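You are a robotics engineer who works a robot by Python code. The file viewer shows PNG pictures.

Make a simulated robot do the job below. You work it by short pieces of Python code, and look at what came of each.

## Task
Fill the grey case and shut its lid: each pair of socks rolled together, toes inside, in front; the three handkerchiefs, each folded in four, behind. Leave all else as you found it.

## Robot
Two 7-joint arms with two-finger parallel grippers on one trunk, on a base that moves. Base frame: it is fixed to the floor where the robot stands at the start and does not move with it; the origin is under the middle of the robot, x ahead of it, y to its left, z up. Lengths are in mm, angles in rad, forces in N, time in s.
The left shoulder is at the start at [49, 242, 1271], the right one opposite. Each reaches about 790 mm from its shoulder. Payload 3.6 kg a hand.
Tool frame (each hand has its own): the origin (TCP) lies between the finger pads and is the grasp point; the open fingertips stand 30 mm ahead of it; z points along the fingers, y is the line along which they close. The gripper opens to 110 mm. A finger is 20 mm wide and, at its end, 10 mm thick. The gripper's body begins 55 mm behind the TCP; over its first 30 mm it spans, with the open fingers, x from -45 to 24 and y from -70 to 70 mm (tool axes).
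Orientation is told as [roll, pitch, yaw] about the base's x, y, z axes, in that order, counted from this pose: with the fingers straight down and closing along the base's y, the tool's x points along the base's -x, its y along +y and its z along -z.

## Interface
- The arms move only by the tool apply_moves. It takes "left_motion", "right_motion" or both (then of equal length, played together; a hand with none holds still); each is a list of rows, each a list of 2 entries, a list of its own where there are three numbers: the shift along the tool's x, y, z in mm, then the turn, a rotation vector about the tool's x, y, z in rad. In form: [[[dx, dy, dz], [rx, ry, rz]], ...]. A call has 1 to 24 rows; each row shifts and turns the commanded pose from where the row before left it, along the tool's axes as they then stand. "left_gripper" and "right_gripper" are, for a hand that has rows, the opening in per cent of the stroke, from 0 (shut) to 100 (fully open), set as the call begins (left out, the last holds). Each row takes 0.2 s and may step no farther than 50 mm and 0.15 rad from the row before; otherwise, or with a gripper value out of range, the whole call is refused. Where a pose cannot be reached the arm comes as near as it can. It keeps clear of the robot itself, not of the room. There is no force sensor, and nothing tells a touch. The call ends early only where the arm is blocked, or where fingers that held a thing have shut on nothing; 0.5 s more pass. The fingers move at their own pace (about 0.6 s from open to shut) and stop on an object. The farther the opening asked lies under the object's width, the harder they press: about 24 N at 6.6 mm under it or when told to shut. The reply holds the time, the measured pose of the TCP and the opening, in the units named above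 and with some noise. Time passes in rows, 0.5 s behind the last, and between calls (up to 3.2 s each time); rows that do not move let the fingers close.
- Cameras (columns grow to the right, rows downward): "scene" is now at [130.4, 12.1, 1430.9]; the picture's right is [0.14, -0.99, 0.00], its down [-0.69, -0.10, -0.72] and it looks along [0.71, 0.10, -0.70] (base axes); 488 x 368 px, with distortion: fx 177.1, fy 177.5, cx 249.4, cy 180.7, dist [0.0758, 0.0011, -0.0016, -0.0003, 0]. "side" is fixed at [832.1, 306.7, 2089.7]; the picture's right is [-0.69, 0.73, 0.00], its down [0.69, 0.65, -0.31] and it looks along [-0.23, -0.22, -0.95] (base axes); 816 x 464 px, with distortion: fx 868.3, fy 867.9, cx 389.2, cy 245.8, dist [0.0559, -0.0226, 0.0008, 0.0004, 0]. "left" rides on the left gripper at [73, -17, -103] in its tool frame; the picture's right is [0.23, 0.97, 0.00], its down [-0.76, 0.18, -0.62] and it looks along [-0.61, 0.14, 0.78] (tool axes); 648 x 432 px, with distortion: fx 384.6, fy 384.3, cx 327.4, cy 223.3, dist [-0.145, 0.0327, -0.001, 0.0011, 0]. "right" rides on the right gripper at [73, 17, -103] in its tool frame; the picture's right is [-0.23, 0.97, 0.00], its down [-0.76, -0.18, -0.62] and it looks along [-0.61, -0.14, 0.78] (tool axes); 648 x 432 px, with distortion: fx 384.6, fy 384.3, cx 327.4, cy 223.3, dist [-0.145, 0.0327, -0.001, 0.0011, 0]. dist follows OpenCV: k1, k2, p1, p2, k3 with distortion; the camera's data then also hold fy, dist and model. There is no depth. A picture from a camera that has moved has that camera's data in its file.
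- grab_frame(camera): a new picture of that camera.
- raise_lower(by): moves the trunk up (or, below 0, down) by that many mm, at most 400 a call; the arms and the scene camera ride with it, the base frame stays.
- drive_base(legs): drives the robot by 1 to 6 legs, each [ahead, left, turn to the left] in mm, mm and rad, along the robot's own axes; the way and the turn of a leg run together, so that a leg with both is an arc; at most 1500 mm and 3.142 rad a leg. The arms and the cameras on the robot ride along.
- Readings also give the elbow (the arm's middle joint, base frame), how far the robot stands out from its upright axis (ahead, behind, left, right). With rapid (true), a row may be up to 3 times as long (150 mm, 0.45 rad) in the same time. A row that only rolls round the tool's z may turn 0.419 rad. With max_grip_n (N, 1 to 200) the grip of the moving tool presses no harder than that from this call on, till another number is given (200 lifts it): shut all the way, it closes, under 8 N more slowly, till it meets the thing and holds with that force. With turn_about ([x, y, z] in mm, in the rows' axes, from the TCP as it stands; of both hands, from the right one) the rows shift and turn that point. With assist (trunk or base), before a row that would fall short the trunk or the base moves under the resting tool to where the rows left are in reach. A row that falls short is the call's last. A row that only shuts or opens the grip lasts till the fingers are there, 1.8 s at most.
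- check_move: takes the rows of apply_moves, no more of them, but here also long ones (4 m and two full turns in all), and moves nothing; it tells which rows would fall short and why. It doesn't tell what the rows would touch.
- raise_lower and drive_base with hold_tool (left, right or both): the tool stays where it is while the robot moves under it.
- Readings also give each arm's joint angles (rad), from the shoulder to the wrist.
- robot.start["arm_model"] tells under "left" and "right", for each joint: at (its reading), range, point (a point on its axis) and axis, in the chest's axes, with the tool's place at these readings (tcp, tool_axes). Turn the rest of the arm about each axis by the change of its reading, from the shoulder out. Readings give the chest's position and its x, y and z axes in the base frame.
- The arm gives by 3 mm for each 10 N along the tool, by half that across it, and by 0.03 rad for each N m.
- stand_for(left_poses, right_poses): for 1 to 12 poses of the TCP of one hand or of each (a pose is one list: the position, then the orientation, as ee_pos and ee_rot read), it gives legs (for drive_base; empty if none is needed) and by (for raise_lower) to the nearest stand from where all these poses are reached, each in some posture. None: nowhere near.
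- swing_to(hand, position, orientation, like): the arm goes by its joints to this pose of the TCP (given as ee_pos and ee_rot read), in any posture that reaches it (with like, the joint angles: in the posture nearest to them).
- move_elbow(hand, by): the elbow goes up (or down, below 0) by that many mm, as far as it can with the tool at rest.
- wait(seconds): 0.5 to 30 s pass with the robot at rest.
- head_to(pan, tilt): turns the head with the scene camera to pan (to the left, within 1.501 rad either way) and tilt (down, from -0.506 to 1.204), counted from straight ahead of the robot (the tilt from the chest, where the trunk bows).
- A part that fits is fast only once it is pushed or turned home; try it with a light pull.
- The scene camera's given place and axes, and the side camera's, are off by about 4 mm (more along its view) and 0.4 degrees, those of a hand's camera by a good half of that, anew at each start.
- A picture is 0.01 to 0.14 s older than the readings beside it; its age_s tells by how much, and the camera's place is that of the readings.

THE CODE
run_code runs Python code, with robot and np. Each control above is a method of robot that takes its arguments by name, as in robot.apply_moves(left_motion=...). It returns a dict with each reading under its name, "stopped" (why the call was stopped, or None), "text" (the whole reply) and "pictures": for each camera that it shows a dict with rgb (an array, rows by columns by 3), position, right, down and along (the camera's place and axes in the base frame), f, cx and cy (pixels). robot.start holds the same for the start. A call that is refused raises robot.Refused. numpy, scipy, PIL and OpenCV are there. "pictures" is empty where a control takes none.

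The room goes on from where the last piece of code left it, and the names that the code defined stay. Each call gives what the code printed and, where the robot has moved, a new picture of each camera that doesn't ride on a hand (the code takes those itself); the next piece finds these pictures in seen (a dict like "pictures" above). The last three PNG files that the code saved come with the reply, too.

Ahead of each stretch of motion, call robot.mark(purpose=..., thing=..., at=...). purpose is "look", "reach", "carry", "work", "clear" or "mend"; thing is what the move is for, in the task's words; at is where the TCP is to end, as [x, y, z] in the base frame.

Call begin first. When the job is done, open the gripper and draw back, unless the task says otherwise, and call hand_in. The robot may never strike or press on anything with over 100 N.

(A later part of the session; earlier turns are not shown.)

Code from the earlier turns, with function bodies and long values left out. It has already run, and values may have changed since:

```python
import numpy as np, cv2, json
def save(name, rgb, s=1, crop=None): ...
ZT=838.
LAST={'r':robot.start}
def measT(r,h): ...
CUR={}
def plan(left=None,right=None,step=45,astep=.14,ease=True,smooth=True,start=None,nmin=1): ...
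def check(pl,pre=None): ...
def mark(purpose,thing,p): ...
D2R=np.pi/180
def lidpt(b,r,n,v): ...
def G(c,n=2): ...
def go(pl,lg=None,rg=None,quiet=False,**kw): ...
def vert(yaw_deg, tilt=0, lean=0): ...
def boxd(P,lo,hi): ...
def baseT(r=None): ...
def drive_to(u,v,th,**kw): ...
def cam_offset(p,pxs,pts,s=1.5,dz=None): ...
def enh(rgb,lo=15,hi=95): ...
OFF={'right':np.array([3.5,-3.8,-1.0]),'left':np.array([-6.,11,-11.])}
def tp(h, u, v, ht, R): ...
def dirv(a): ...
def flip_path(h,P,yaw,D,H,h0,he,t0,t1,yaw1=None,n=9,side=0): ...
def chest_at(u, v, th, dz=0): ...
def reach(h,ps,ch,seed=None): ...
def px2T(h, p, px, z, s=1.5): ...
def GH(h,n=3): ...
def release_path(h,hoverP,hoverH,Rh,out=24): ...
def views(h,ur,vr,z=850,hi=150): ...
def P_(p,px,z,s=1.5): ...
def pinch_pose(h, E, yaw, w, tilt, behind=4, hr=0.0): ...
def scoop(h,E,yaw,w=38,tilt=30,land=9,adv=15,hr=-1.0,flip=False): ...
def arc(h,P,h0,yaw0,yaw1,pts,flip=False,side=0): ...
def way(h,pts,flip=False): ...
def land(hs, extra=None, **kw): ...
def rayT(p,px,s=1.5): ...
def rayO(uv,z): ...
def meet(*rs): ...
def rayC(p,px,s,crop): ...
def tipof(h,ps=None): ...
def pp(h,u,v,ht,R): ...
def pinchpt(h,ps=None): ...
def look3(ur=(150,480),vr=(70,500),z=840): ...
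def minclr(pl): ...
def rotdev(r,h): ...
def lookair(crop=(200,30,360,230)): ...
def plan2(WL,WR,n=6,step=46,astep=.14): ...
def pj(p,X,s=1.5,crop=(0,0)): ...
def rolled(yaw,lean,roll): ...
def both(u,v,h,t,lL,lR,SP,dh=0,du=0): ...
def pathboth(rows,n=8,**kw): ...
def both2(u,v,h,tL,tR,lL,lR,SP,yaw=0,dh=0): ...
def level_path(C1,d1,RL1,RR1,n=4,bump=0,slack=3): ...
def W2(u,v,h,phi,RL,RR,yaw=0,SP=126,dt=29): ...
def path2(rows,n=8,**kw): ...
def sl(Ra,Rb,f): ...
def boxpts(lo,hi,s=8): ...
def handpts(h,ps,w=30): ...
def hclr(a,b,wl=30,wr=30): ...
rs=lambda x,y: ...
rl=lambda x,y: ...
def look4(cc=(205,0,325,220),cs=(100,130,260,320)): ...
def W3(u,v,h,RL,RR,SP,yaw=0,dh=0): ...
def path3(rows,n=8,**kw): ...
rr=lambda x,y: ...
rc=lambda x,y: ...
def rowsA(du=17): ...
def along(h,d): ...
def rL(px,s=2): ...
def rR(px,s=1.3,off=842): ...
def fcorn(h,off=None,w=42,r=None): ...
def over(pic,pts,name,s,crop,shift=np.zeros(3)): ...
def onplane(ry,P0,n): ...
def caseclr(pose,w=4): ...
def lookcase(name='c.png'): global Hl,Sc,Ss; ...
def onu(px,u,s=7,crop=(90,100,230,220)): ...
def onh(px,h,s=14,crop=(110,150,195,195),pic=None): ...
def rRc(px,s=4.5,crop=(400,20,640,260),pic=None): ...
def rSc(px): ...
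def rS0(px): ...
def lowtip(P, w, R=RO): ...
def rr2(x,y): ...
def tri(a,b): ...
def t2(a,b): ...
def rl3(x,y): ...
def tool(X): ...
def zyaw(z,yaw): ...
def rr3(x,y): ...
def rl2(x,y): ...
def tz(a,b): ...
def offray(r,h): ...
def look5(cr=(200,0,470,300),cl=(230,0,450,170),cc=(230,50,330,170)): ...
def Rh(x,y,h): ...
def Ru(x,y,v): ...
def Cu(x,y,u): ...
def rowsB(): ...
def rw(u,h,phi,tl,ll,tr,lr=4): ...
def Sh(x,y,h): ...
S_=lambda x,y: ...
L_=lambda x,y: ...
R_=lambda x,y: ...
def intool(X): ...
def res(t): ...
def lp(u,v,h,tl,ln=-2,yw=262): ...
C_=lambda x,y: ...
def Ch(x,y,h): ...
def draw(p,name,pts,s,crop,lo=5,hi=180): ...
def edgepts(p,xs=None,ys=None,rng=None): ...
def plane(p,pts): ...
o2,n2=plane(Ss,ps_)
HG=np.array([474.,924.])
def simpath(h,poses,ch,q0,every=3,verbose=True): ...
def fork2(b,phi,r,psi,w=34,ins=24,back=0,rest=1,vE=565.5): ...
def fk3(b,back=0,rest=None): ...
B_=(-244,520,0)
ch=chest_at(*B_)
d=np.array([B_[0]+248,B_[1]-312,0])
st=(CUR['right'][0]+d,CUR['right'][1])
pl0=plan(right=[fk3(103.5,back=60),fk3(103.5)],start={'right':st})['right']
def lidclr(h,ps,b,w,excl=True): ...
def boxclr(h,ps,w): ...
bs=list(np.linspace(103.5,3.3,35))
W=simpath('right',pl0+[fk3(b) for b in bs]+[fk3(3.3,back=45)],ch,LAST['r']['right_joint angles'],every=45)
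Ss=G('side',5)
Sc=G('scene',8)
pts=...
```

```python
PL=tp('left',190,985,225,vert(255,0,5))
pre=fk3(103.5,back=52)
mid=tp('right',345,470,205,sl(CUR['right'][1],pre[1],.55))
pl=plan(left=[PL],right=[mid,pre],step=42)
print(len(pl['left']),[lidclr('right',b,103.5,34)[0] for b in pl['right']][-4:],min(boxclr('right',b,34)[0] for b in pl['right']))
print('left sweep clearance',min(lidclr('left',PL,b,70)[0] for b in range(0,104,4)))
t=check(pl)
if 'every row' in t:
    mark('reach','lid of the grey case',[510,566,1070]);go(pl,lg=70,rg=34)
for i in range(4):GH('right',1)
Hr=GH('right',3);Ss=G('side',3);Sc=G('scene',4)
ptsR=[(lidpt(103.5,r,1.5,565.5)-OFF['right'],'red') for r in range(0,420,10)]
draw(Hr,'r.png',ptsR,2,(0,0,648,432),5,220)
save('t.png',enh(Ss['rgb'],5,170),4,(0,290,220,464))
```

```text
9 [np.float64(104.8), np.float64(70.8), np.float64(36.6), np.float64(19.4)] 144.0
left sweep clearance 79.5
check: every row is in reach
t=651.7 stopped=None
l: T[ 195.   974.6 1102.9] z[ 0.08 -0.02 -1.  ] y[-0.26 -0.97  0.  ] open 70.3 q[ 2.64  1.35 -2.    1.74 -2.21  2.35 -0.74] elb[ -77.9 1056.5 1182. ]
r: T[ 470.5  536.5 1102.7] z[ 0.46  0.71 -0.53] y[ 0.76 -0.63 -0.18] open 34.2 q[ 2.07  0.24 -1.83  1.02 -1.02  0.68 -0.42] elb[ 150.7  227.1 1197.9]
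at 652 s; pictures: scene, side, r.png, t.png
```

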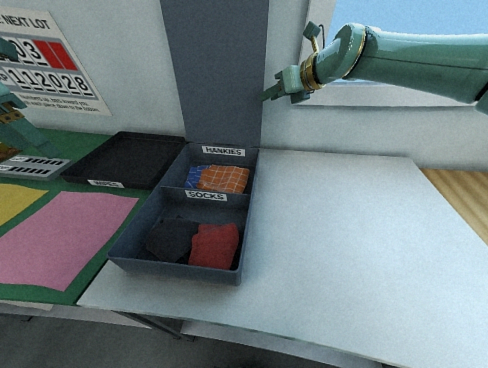

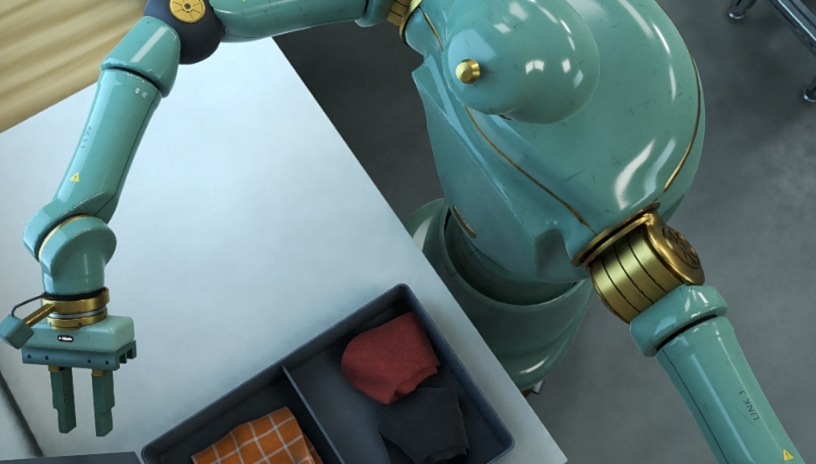

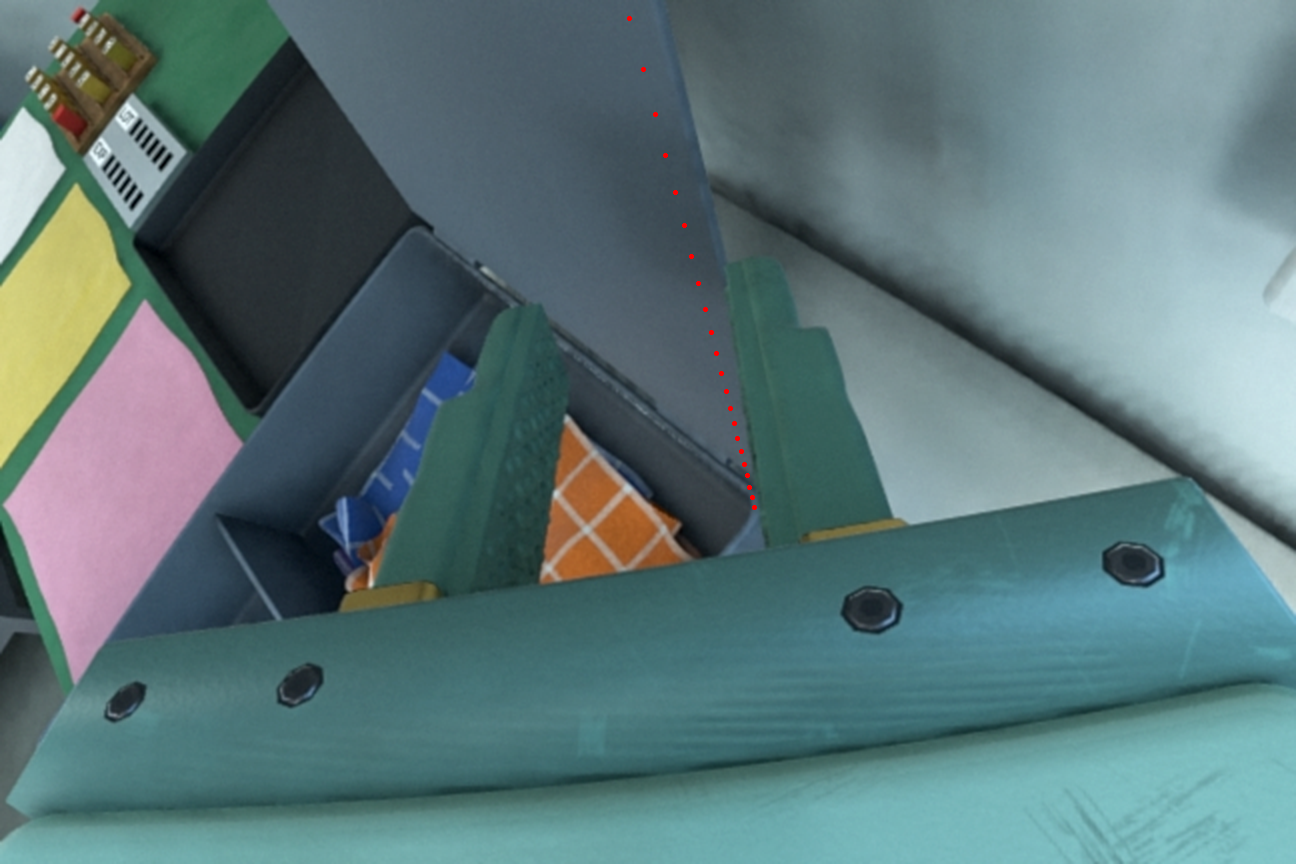

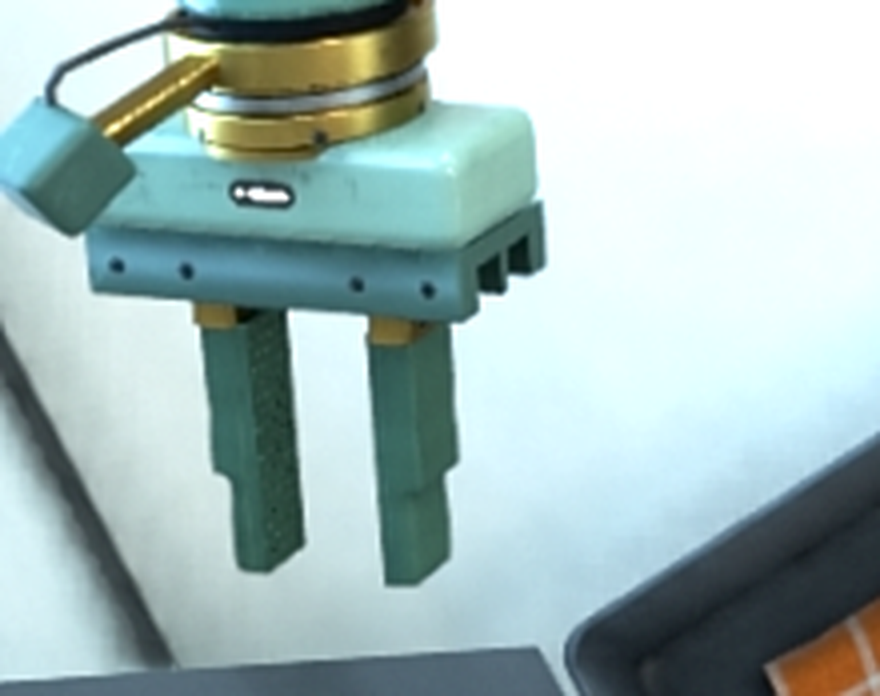

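```python
pe=edgepts(Hr,ys=range(4,125,10),rng=lambda y:334+(363.5-334)*y/132);print(pe.round(1).T)
o3,n3=plane(Hr,pe);o3=o3+OFF['right']
for v in(562,566,570,574):
    A=[np.linalg.solve(np.array([n3,[0,1,0],[0,0,1]]),[n3@o3,v,z]) for z in(924,1070,1150)];print(v,[a.round(1) for a in A],round(180-np.degrees(np.arctan2(A[2][2]-A[0][2],A[2][0]-A[0][0])),1))
# true fingertips from the side camera, with heights from the arm
cs=(0,290,220,464);S_=lambda x,y:rayC(Ss,(x,y),4,cs)
m=measT(LAST['r'],'right');c0=m[0]+OFF['right']
for nm,px,loc in(('outer tip',(252,571),(10,22,30)),('inner tip',(402,584),(10,-22,30))):
    X=c0+m[1]@np.array(loc);print(nm,X.round(1),Sh(*px,X[2]-ZT))
# scene edge now
Sc=G('scene',6);pc=edgepts(Sc,ys=list(range(4,80,8))+[112,120,128,136],rng=lambda y:269.5-8.5*y/143);o4,n4=plane(Sc,pc)
for nm,(a,na),(b,nb) in(('scene2+side',(o4,n4),(o2,n2)),('scene2+hand',(o4,n4),(o3,n3)),('side+hand',(o2,n2),(o3,n3))):
    print(nm,[np.linalg.solve(np.array([na,nb,[0,0,1]]),[na@a,nb@b,z]).round(1) for z in(924,1070,1200)])
```

```text
[[333.5 346.2 341.9 340.8 342.6 344.8 346.9 348.7 352.1 353.8 356.  357.6
  360.5]
 [  4.   14.   24.   34.   44.   54.   64.   74.   84.   94.  104.  114.
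  124. ]]
562 [array([477.6, 562. , 924. ]), array([ 516.1,  562. , 1070. ]), array([ 537.2,  562. , 1150. ])] 104.8
566 [array([481., 566., 924.]), array([ 519.5,  566. , 1070. ]), array([ 540.6,  566. , 1150. ])] 104.8
570 [array([484.3, 570. , 924. ]), array([ 522.9,  570. , 1070. ]), array([ 544.,  570., 1150.])] 104.8
574 [array([487.7, 574. , 924. ]), array([ 526.2,  574. , 1070. ]), array([ 547.3,  574. , 1150. ])] 104.8
outer tip [ 509.2  543.4 1090.2] [505.8 542.1 252.2]
inner tip [ 475.9  571.  1098.1] [471.  570.5 260.1]
scene2+side [array([480.5, 565.8, 924. ]), array([ 510.6,  566.5, 1070. ]), array([ 537.4,  567.2, 1200. ])]
scene2+hand [array([480.8, 565.8, 924. ]), array([ 520.5,  567.2, 1070. ]), array([ 555.8,  568.4, 1200. ])]
side+hand [array([480.7, 565.6, 924. ]), array([ 516.9,  562.9, 1070. ]), array([ 549.2,  560.5, 1200. ])]
at 652 s; pictures: none, as the robot has not moved
```

```python
OFF['right']=np.array([-1,-4.5,-1.])
a=fork2(104.5,39,150,24,w=44,ins=26,back=34,rest=.5);b=fork2(104.5,39,150,24,w=44,ins=26,rest=.5)
pl=plan(right=[a,b],step=16)
print(len(pl['right']),[lidclr('right',p,104.5,44)[0] for p in pl['right']])
t=check(pl)
if 'every row' in t:go(pl,rg=44)
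Hr=GH('right',3);Ss=G('side',3)
ptsR=[(lidpt(104.5,r,1.5,565.5)-OFF['right'],'red') for r in range(0,420,10)]
draw(Hr,'r.png',ptsR,2,(0,0,648,432),5,220)
save('t.png',enh(Ss['rgb'],5,170),4,(0,290,220,464))
```

```text
5 [np.float64(17.6), np.float64(9.0), np.float64(8.6), np.float64(8.4), np.float64(7.7)]
check: every row is in reach
t=653.1 stopped=None
l: T[ 194.9  974.9 1103.2] z[ 0.08 -0.02 -1.  ] y[-0.26 -0.97  0.  ] open 70.3 q[ 2.64  1.35 -2.    1.74 -2.21  2.35 -0.74] elb[ -77.9 1056.5 1182. ]
r: T[ 501.6  574.6 1074.7] z[ 0.45  0.71 -0.54] y[ 0.75 -0.63 -0.19] open 44.2 q[ 1.95  0.01 -1.77  0.61 -0.99  0.82 -0.64] elb[ 160.2  301.5 1163.9]
at 653 s; pictures: scene, side, r.png, t.png
```

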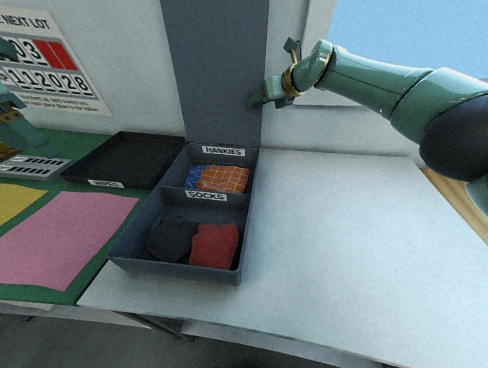

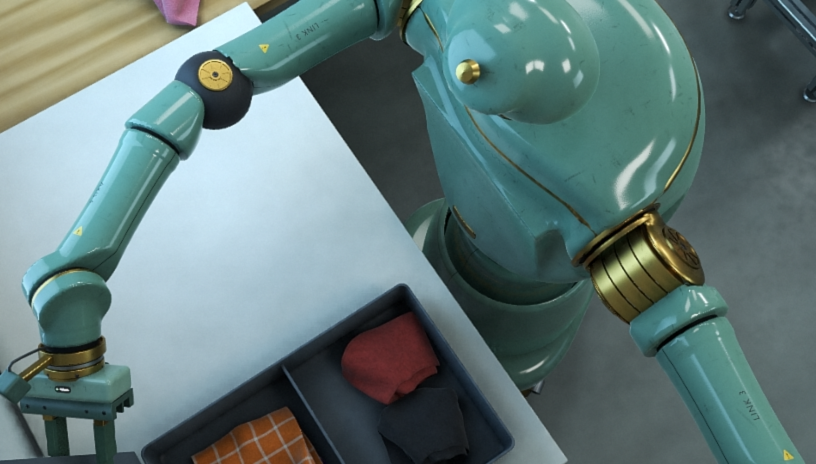

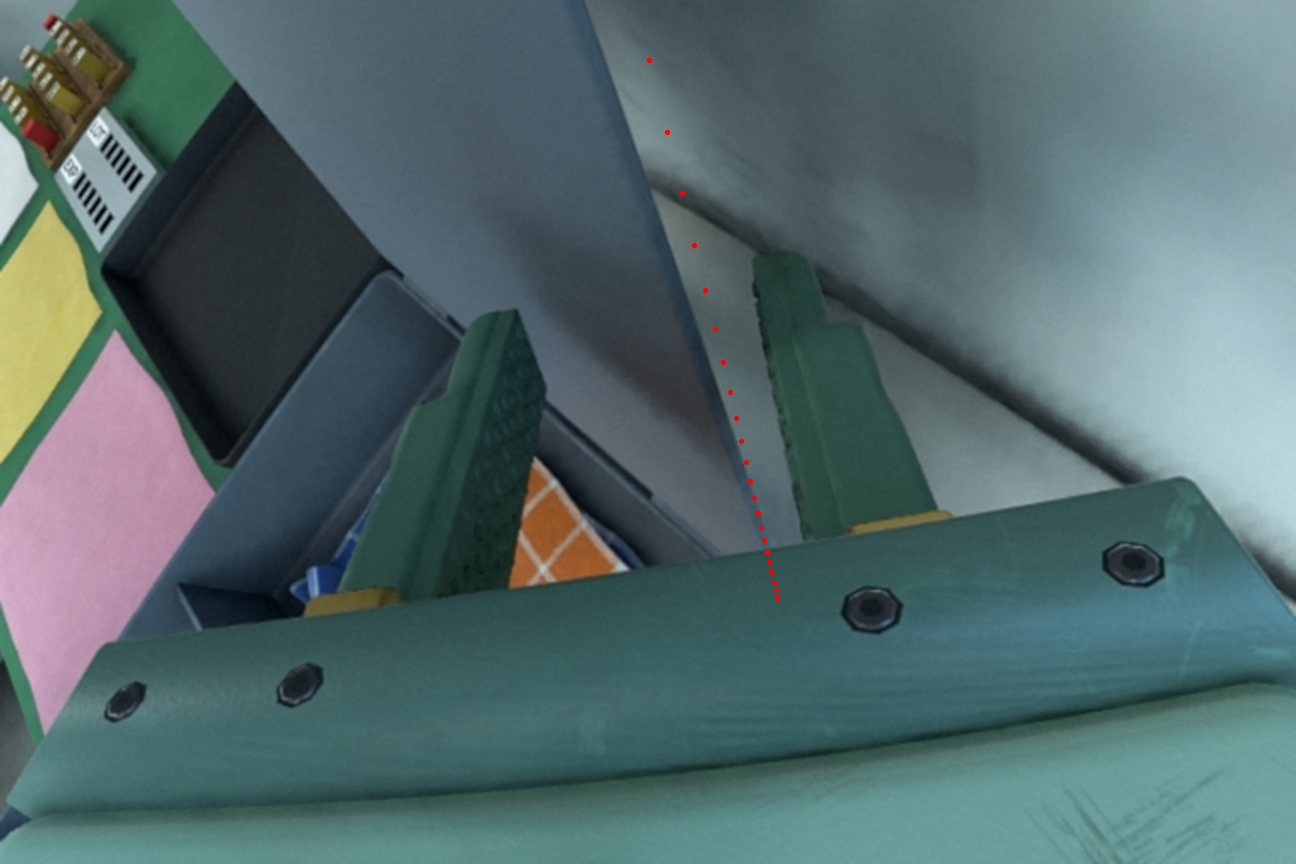

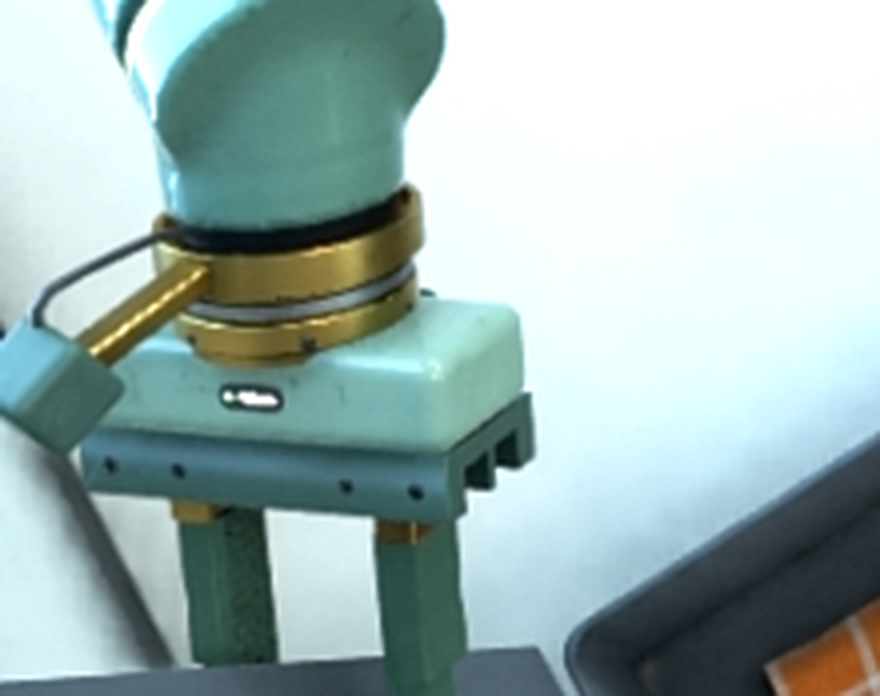

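```python
WP=[fk3(b) for b in (101,97,93,89,85,80,75,70,65,60)]
pl=plan(right=WP,step=26,astep=.1)
print(len(pl['right']))
t=check(pl)
if 'every row' in t:
    mark('work','lid of the grey case',[float(x) for x in fk3(3.3)[0]]);go(pl,rg=34)
Hr=GH('right',3);Ss=G('side',3);Sc=G('scene',3)
def lidshow(b):
    ptsR=[(lidpt(b,r,1.5,565.5)-OFF['right'],'red') for r in range(0,420,10)]
    draw(Hr,'r.png',ptsR,2,(0,0,648,432),5,220)
    pts=[(lidpt(b,r,1.5,565.5),'red') for r in range(0,420,20)]+[(lidpt(b,417,1.5,v),'red') for v in range(566,835,20)]+[((u,565,924),'yellow') for u in range(57,476,19)]+[((57,v,924),'yellow') for v in range(565,834,19)]
    draw(Ss,'t.png',pts,2,(0,100,620,464),5,170);draw(Sc,'s.png',pts,3,(60,0,400,320))
lidshow(60)
```

```text
13
check: every row is in reach
t=656.2 stopped=None
l: T[ 194.7  974.6 1103.3] z[ 0.08 -0.02 -1.  ] y[-0.26 -0.97  0.  ] open 70.3 q[ 2.64  1.35 -2.    1.74 -2.21  2.36 -0.74] elb[ -78.  1056.5 1180.9]
r: T[ 319.7  565.3 1224.8] z[ 0.15  0.92 -0.37] y[0.86 0.06 0.5 ] open 34.4 q[ 2.1   0.45 -1.47  1.45 -1.02  0.85 -1.32] elb[ 129.7  165.6 1210.9]
at 656 s; pictures: scene, side, r.png, t.png, s.png
```

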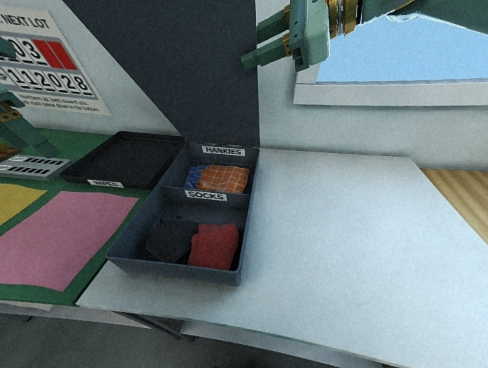

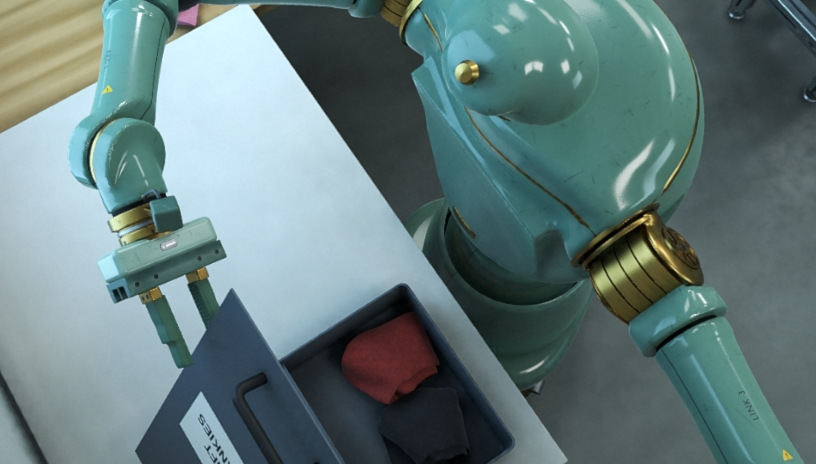

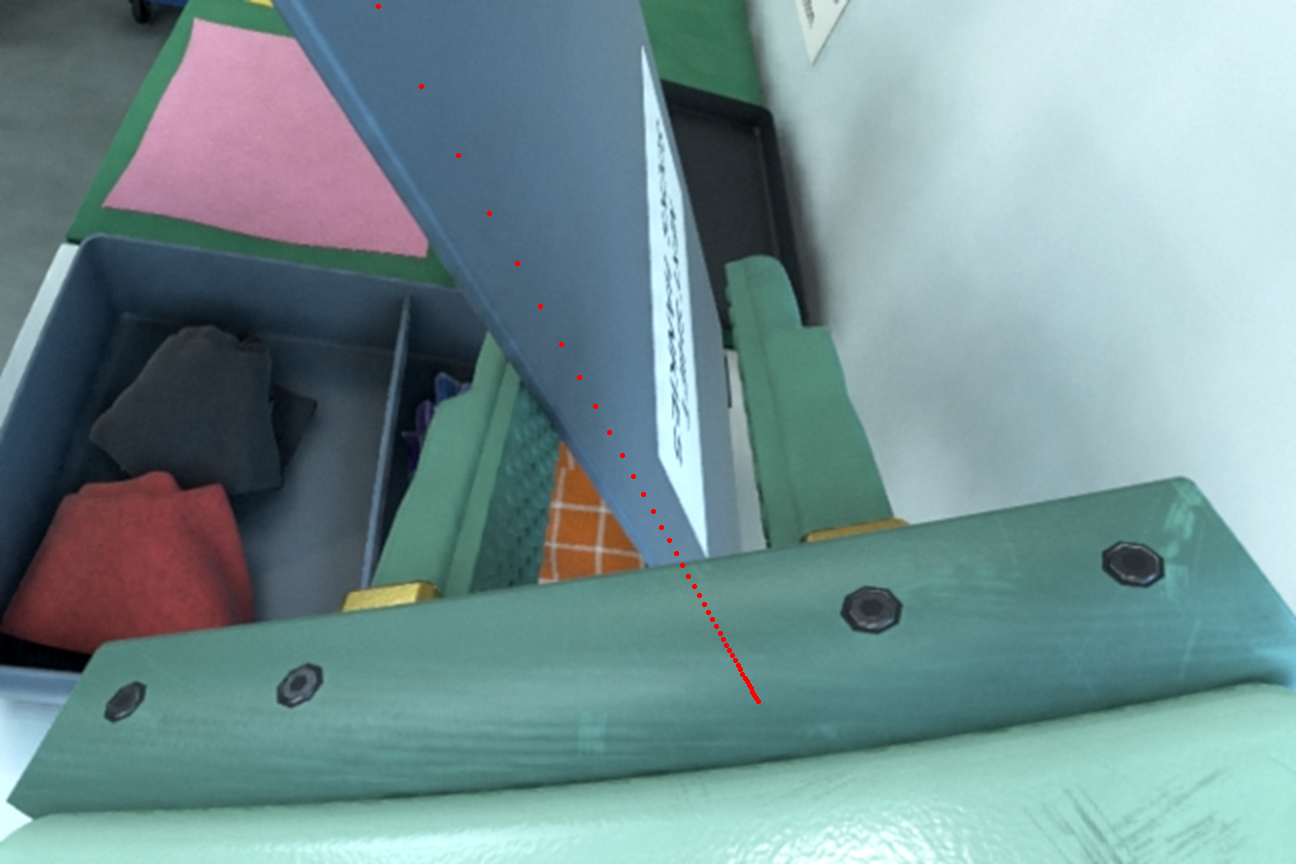

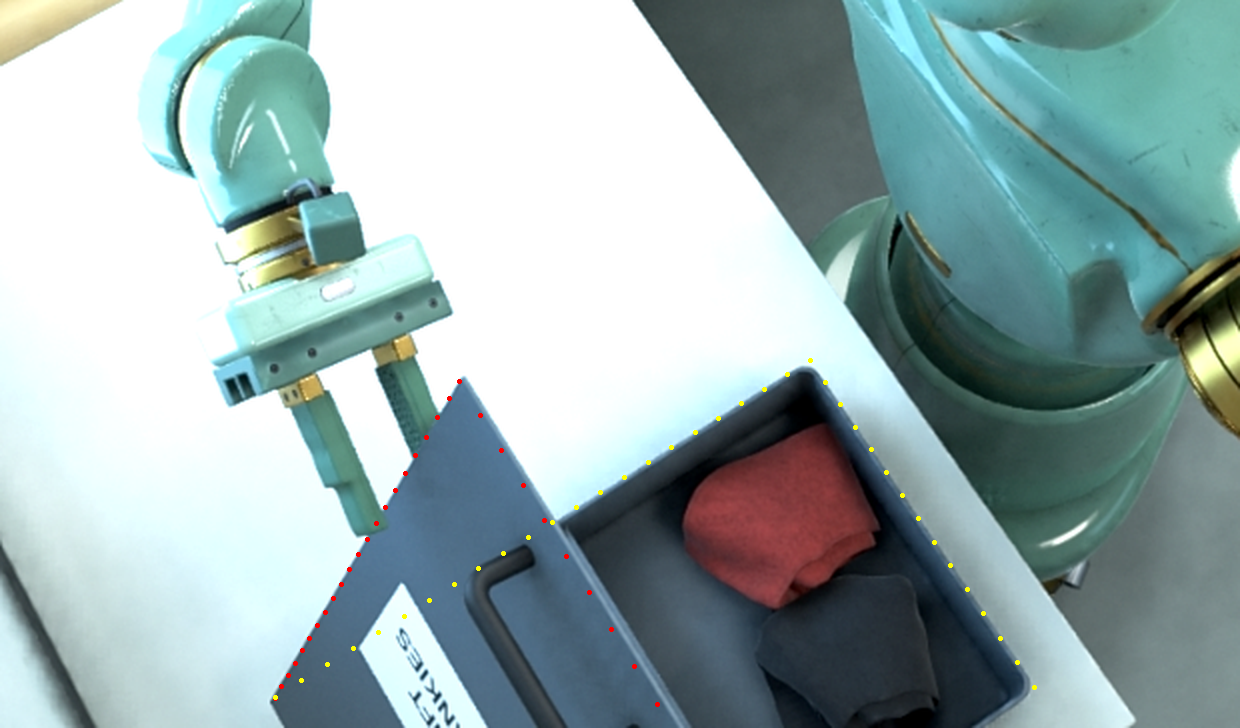

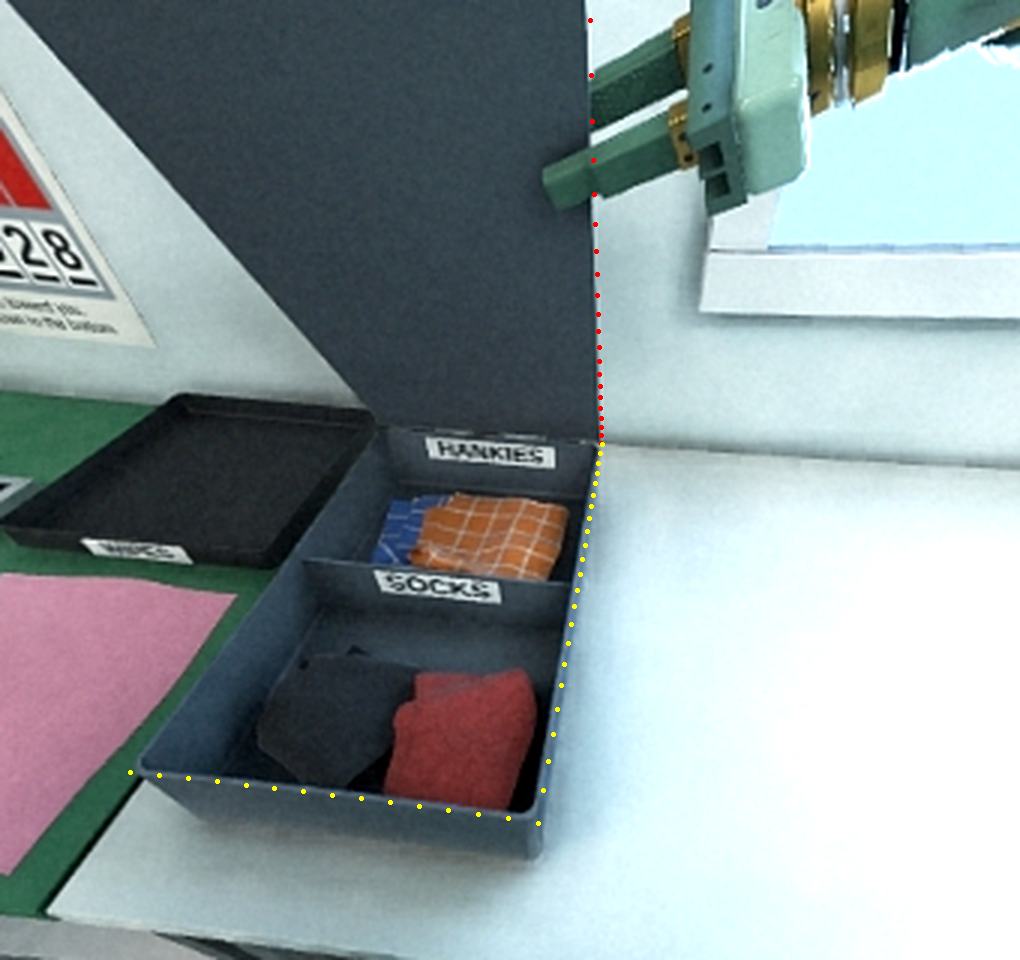

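```python
WP=[fk3(b) for b in (55,50,45,40,35,30,25,20,15,10,7)]
pl=plan(right=WP,step=30,astep=.1)
print(len(pl['right']))
t=check(pl)
if 'every row' in t:go(pl)
Hr=GH('right',3);Ss=G('side',3);Sc=G('scene',5)
lidshow(7)
cc=(170,190,330,310);save('s.png',enh(Sc['rgb'],5,180),8,cc)
```

```text
12
check: every row is in reach
t=658.9 stopped=None
l: T[ 194.9  974.6 1103.3] z[ 0.08 -0.02 -1.  ] y[-0.26 -0.97  0.  ] open 70.3 q[ 2.64  1.35 -2.    1.74 -2.21  2.35 -0.74] elb[ -77.9 1056.5 1181.9]
r: T[143.2 567.3 984. ] z[ 0.09  0.86 -0.5 ] y[0.11 0.49 0.87] open 34.7 q[ 1.88  0.61 -1.82  2.28 -2.24  0.42 -1.06] elb[ 122.6  119.2 1138. ]
at 659 s; pictures: scene, side, r.png, t.png, s.png
```

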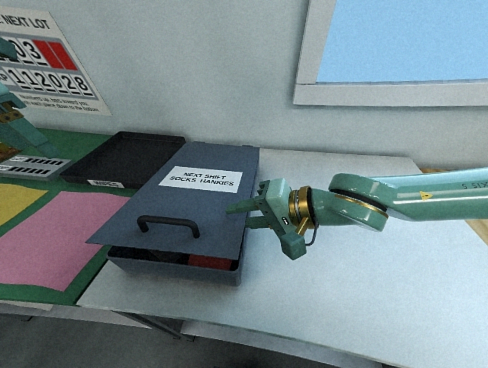

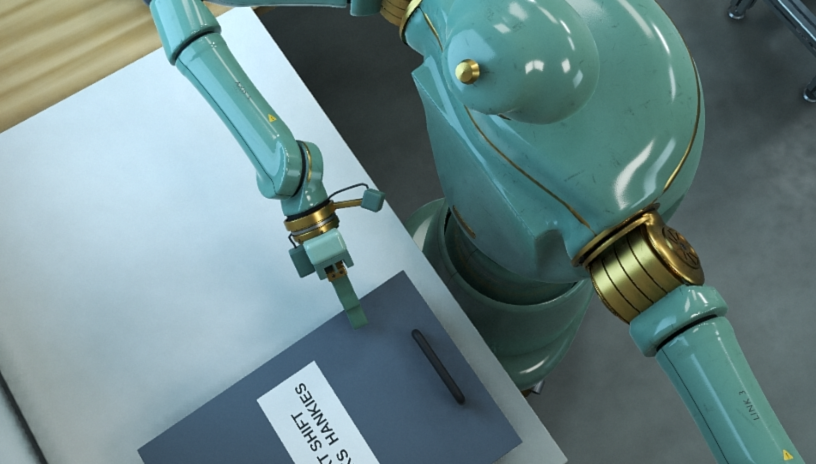

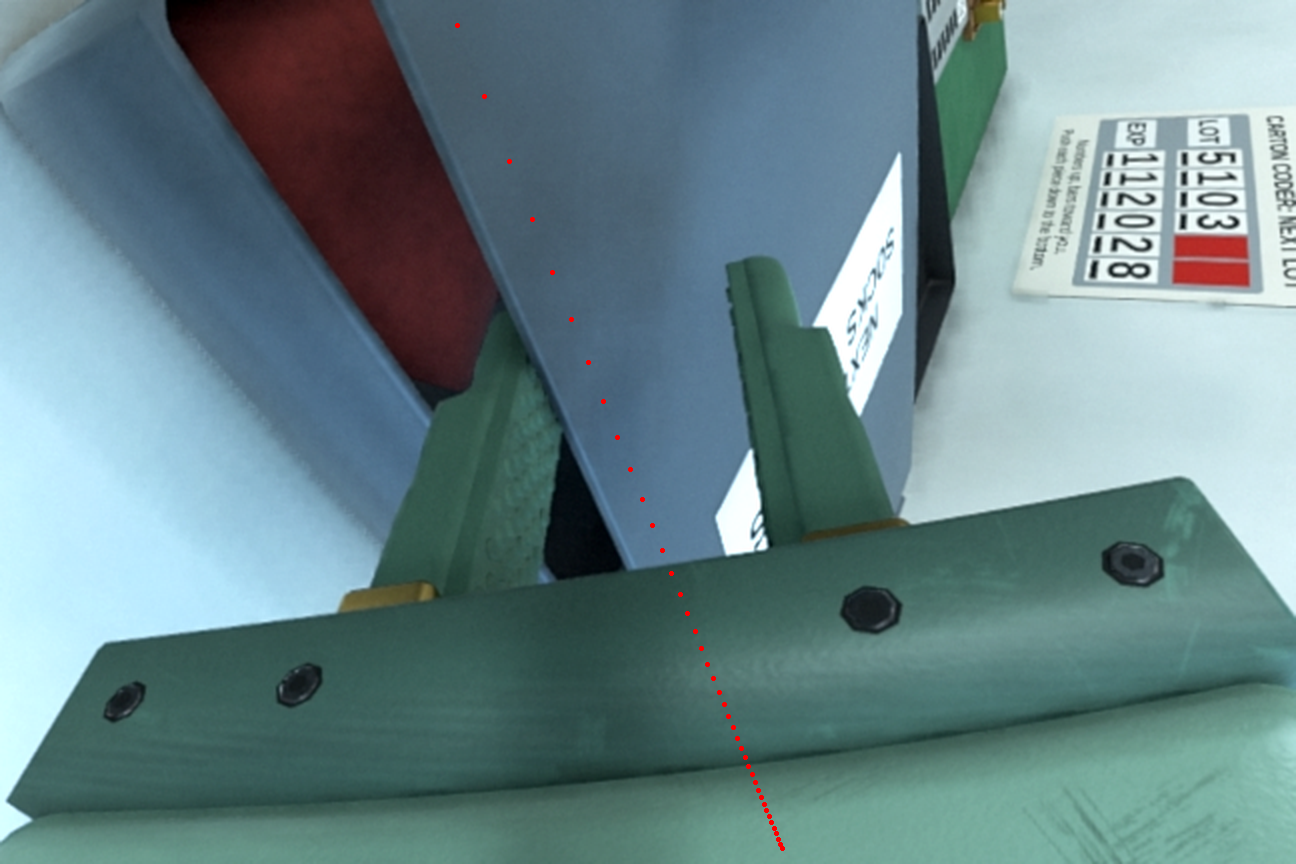

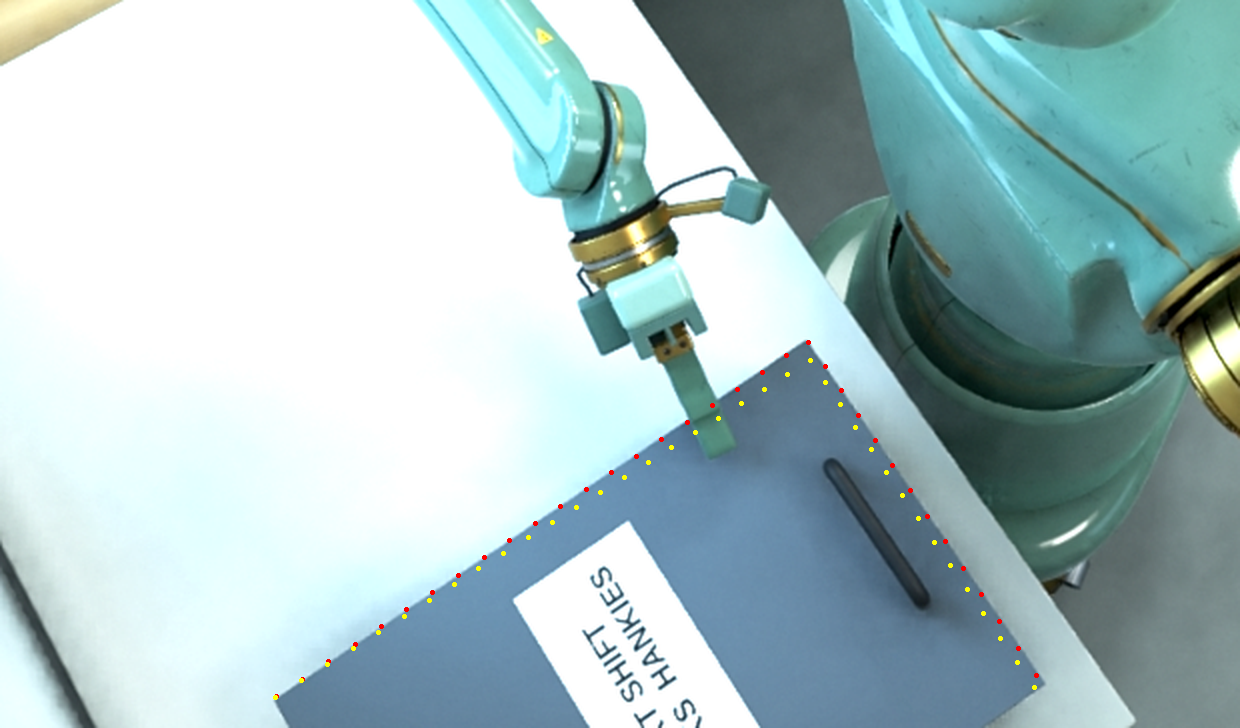

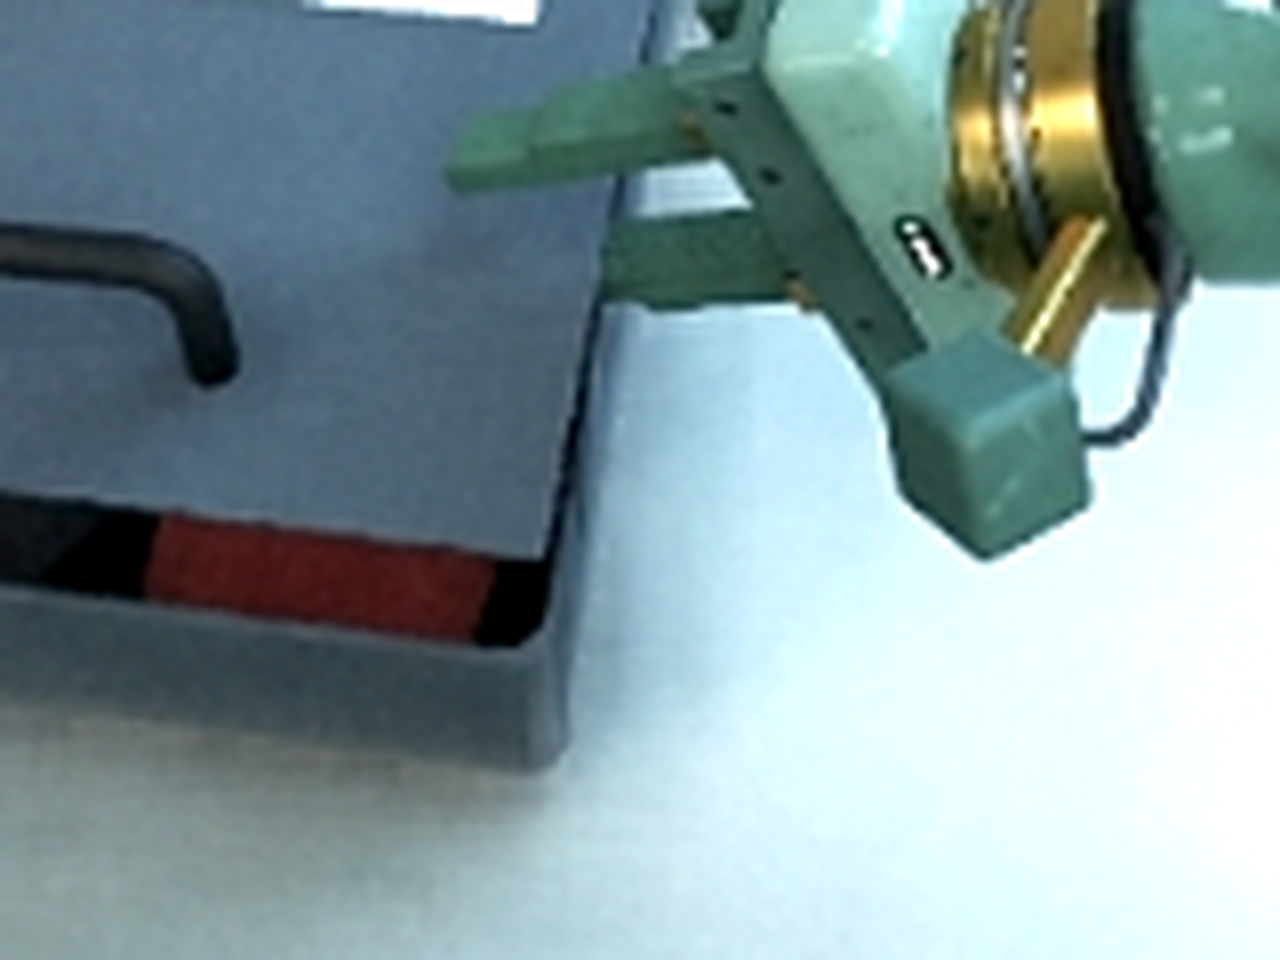

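```python
C_=lambda x,y:rayC(Sc,(x,y),8,cc)
print('lid corner',Cu(548,561,60),'lid front',Cu(300,527,60),'rim front',Cu(300,625,59),Cu(460,647,59))
R_=lambda x,y:offray(rayT(Hr,(x,y),2),'right')
for v in(562,565.5,569):
    print(v,'lid lower edge',[Ru(*p,v) for p in((375,0),(498,290),(622,565))],'rim inner',[Ru(*p,v+4) for p in((255,150),(410,383))])
m=measT(LAST['r'],'right');c0=m[0]+OFF['right'];w=34.7
for zz in(30,15,5,-5):print(zz,'face',(c0+m[1]@[0,-w/2,zz]-[0,0,ZT]).round(1),'under',(c0+m[1]@[0,-w/2-10,zz]-[0,0,ZT]).round(1))
```

```text
lid corner [ 60.  564.7 142. ] lid front [ 60.  618.  142.2] rim front [ 59.  626.7  88.3] [ 59.  588.   88.6]
562 lid lower edge [array([ 70.3, 562. , 128.2]), array([117.7, 562. , 121.1]), array([201.4, 562. , 109.5])] rim inner [array([ 86.8, 566. ,  72.6]), array([147.5, 566. ,  69.9])]
565.5 lid lower edge [array([ 70.7, 565.5, 124.1]), array([120.4, 565.5, 116.6]), array([208.1, 565.5, 104.5])] rim inner [array([ 88. , 569.5,  66.2]), array([151.4, 569.5,  63.4])]
569 lid lower edge [array([ 71.2, 569. , 120. ]), array([123.1, 569. , 112.2]), array([214.7, 569. ,  99.5])] rim inner [array([ 89.2, 573. ,  59.8]), array([155.3, 573. ,  56.9])]
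30 face [143.  580.3 115.1] under [141.9 575.4 106.4]
15 face [141.7 567.3 122.5] under [140.6 562.5 113.9]
5 face [140.8 558.7 127.5] under [139.7 553.8 118.8]
-5 face [139.9 550.  132.4] under [138.8 545.2 123.8]
at 659 s; pictures: none, as the robot has not moved
```

```python
p,R=CUR['right']
p1=p+np.array([-1.5,-1,-20]);z=R[:,2]
rowsR=[(p+[-.5,-.3,-6],R),(p+[-1,-.7,-14],R),(p1,R),(p1-6*z,R),(p1-16*z-[0,0,.5],R),(p1-30*z-[0,0,1],R),(p1-46*z,R)]
pl={'right':rowsR}
print([boxclr('right',a,35)[0] for a in rowsR])
t=check(pl)
if 'every row' in t:go(pl)
Hr=GH('right',3);Ss=G('side',3);Sc=G('scene',5)
lidshow(0)
cc=(90,130,330,310);save('s.png',enh(Sc['rgb'],5,180),6,cc)
```

```text
[np.float64(14.8), np.float64(7.7), np.float64(4.1), np.float64(2.7), np.float64(8.5), np.float64(20.6), np.float64(36.8)]
check: every row is in reach
t=661.0 stopped=None
l: T[ 194.7  974.6 1103.2] z[ 0.08 -0.02 -1.  ] y[-0.26 -0.97  0.  ] open 70.3 q[ 2.64  1.35 -2.    1.74 -2.21  2.35 -0.74] elb[ -77.9 1056.5 1181.9]
r: T[137.8 526.2 987.7] z[ 0.08  0.86 -0.5 ] y[0.11 0.49 0.87] open 34.2 q[ 2.01  0.74 -1.96  2.35 -2.08  0.3  -1.15] elb[  96.   85. 1163.]
at 661 s; pictures: scene, side, r.png, t.png, s.png
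```

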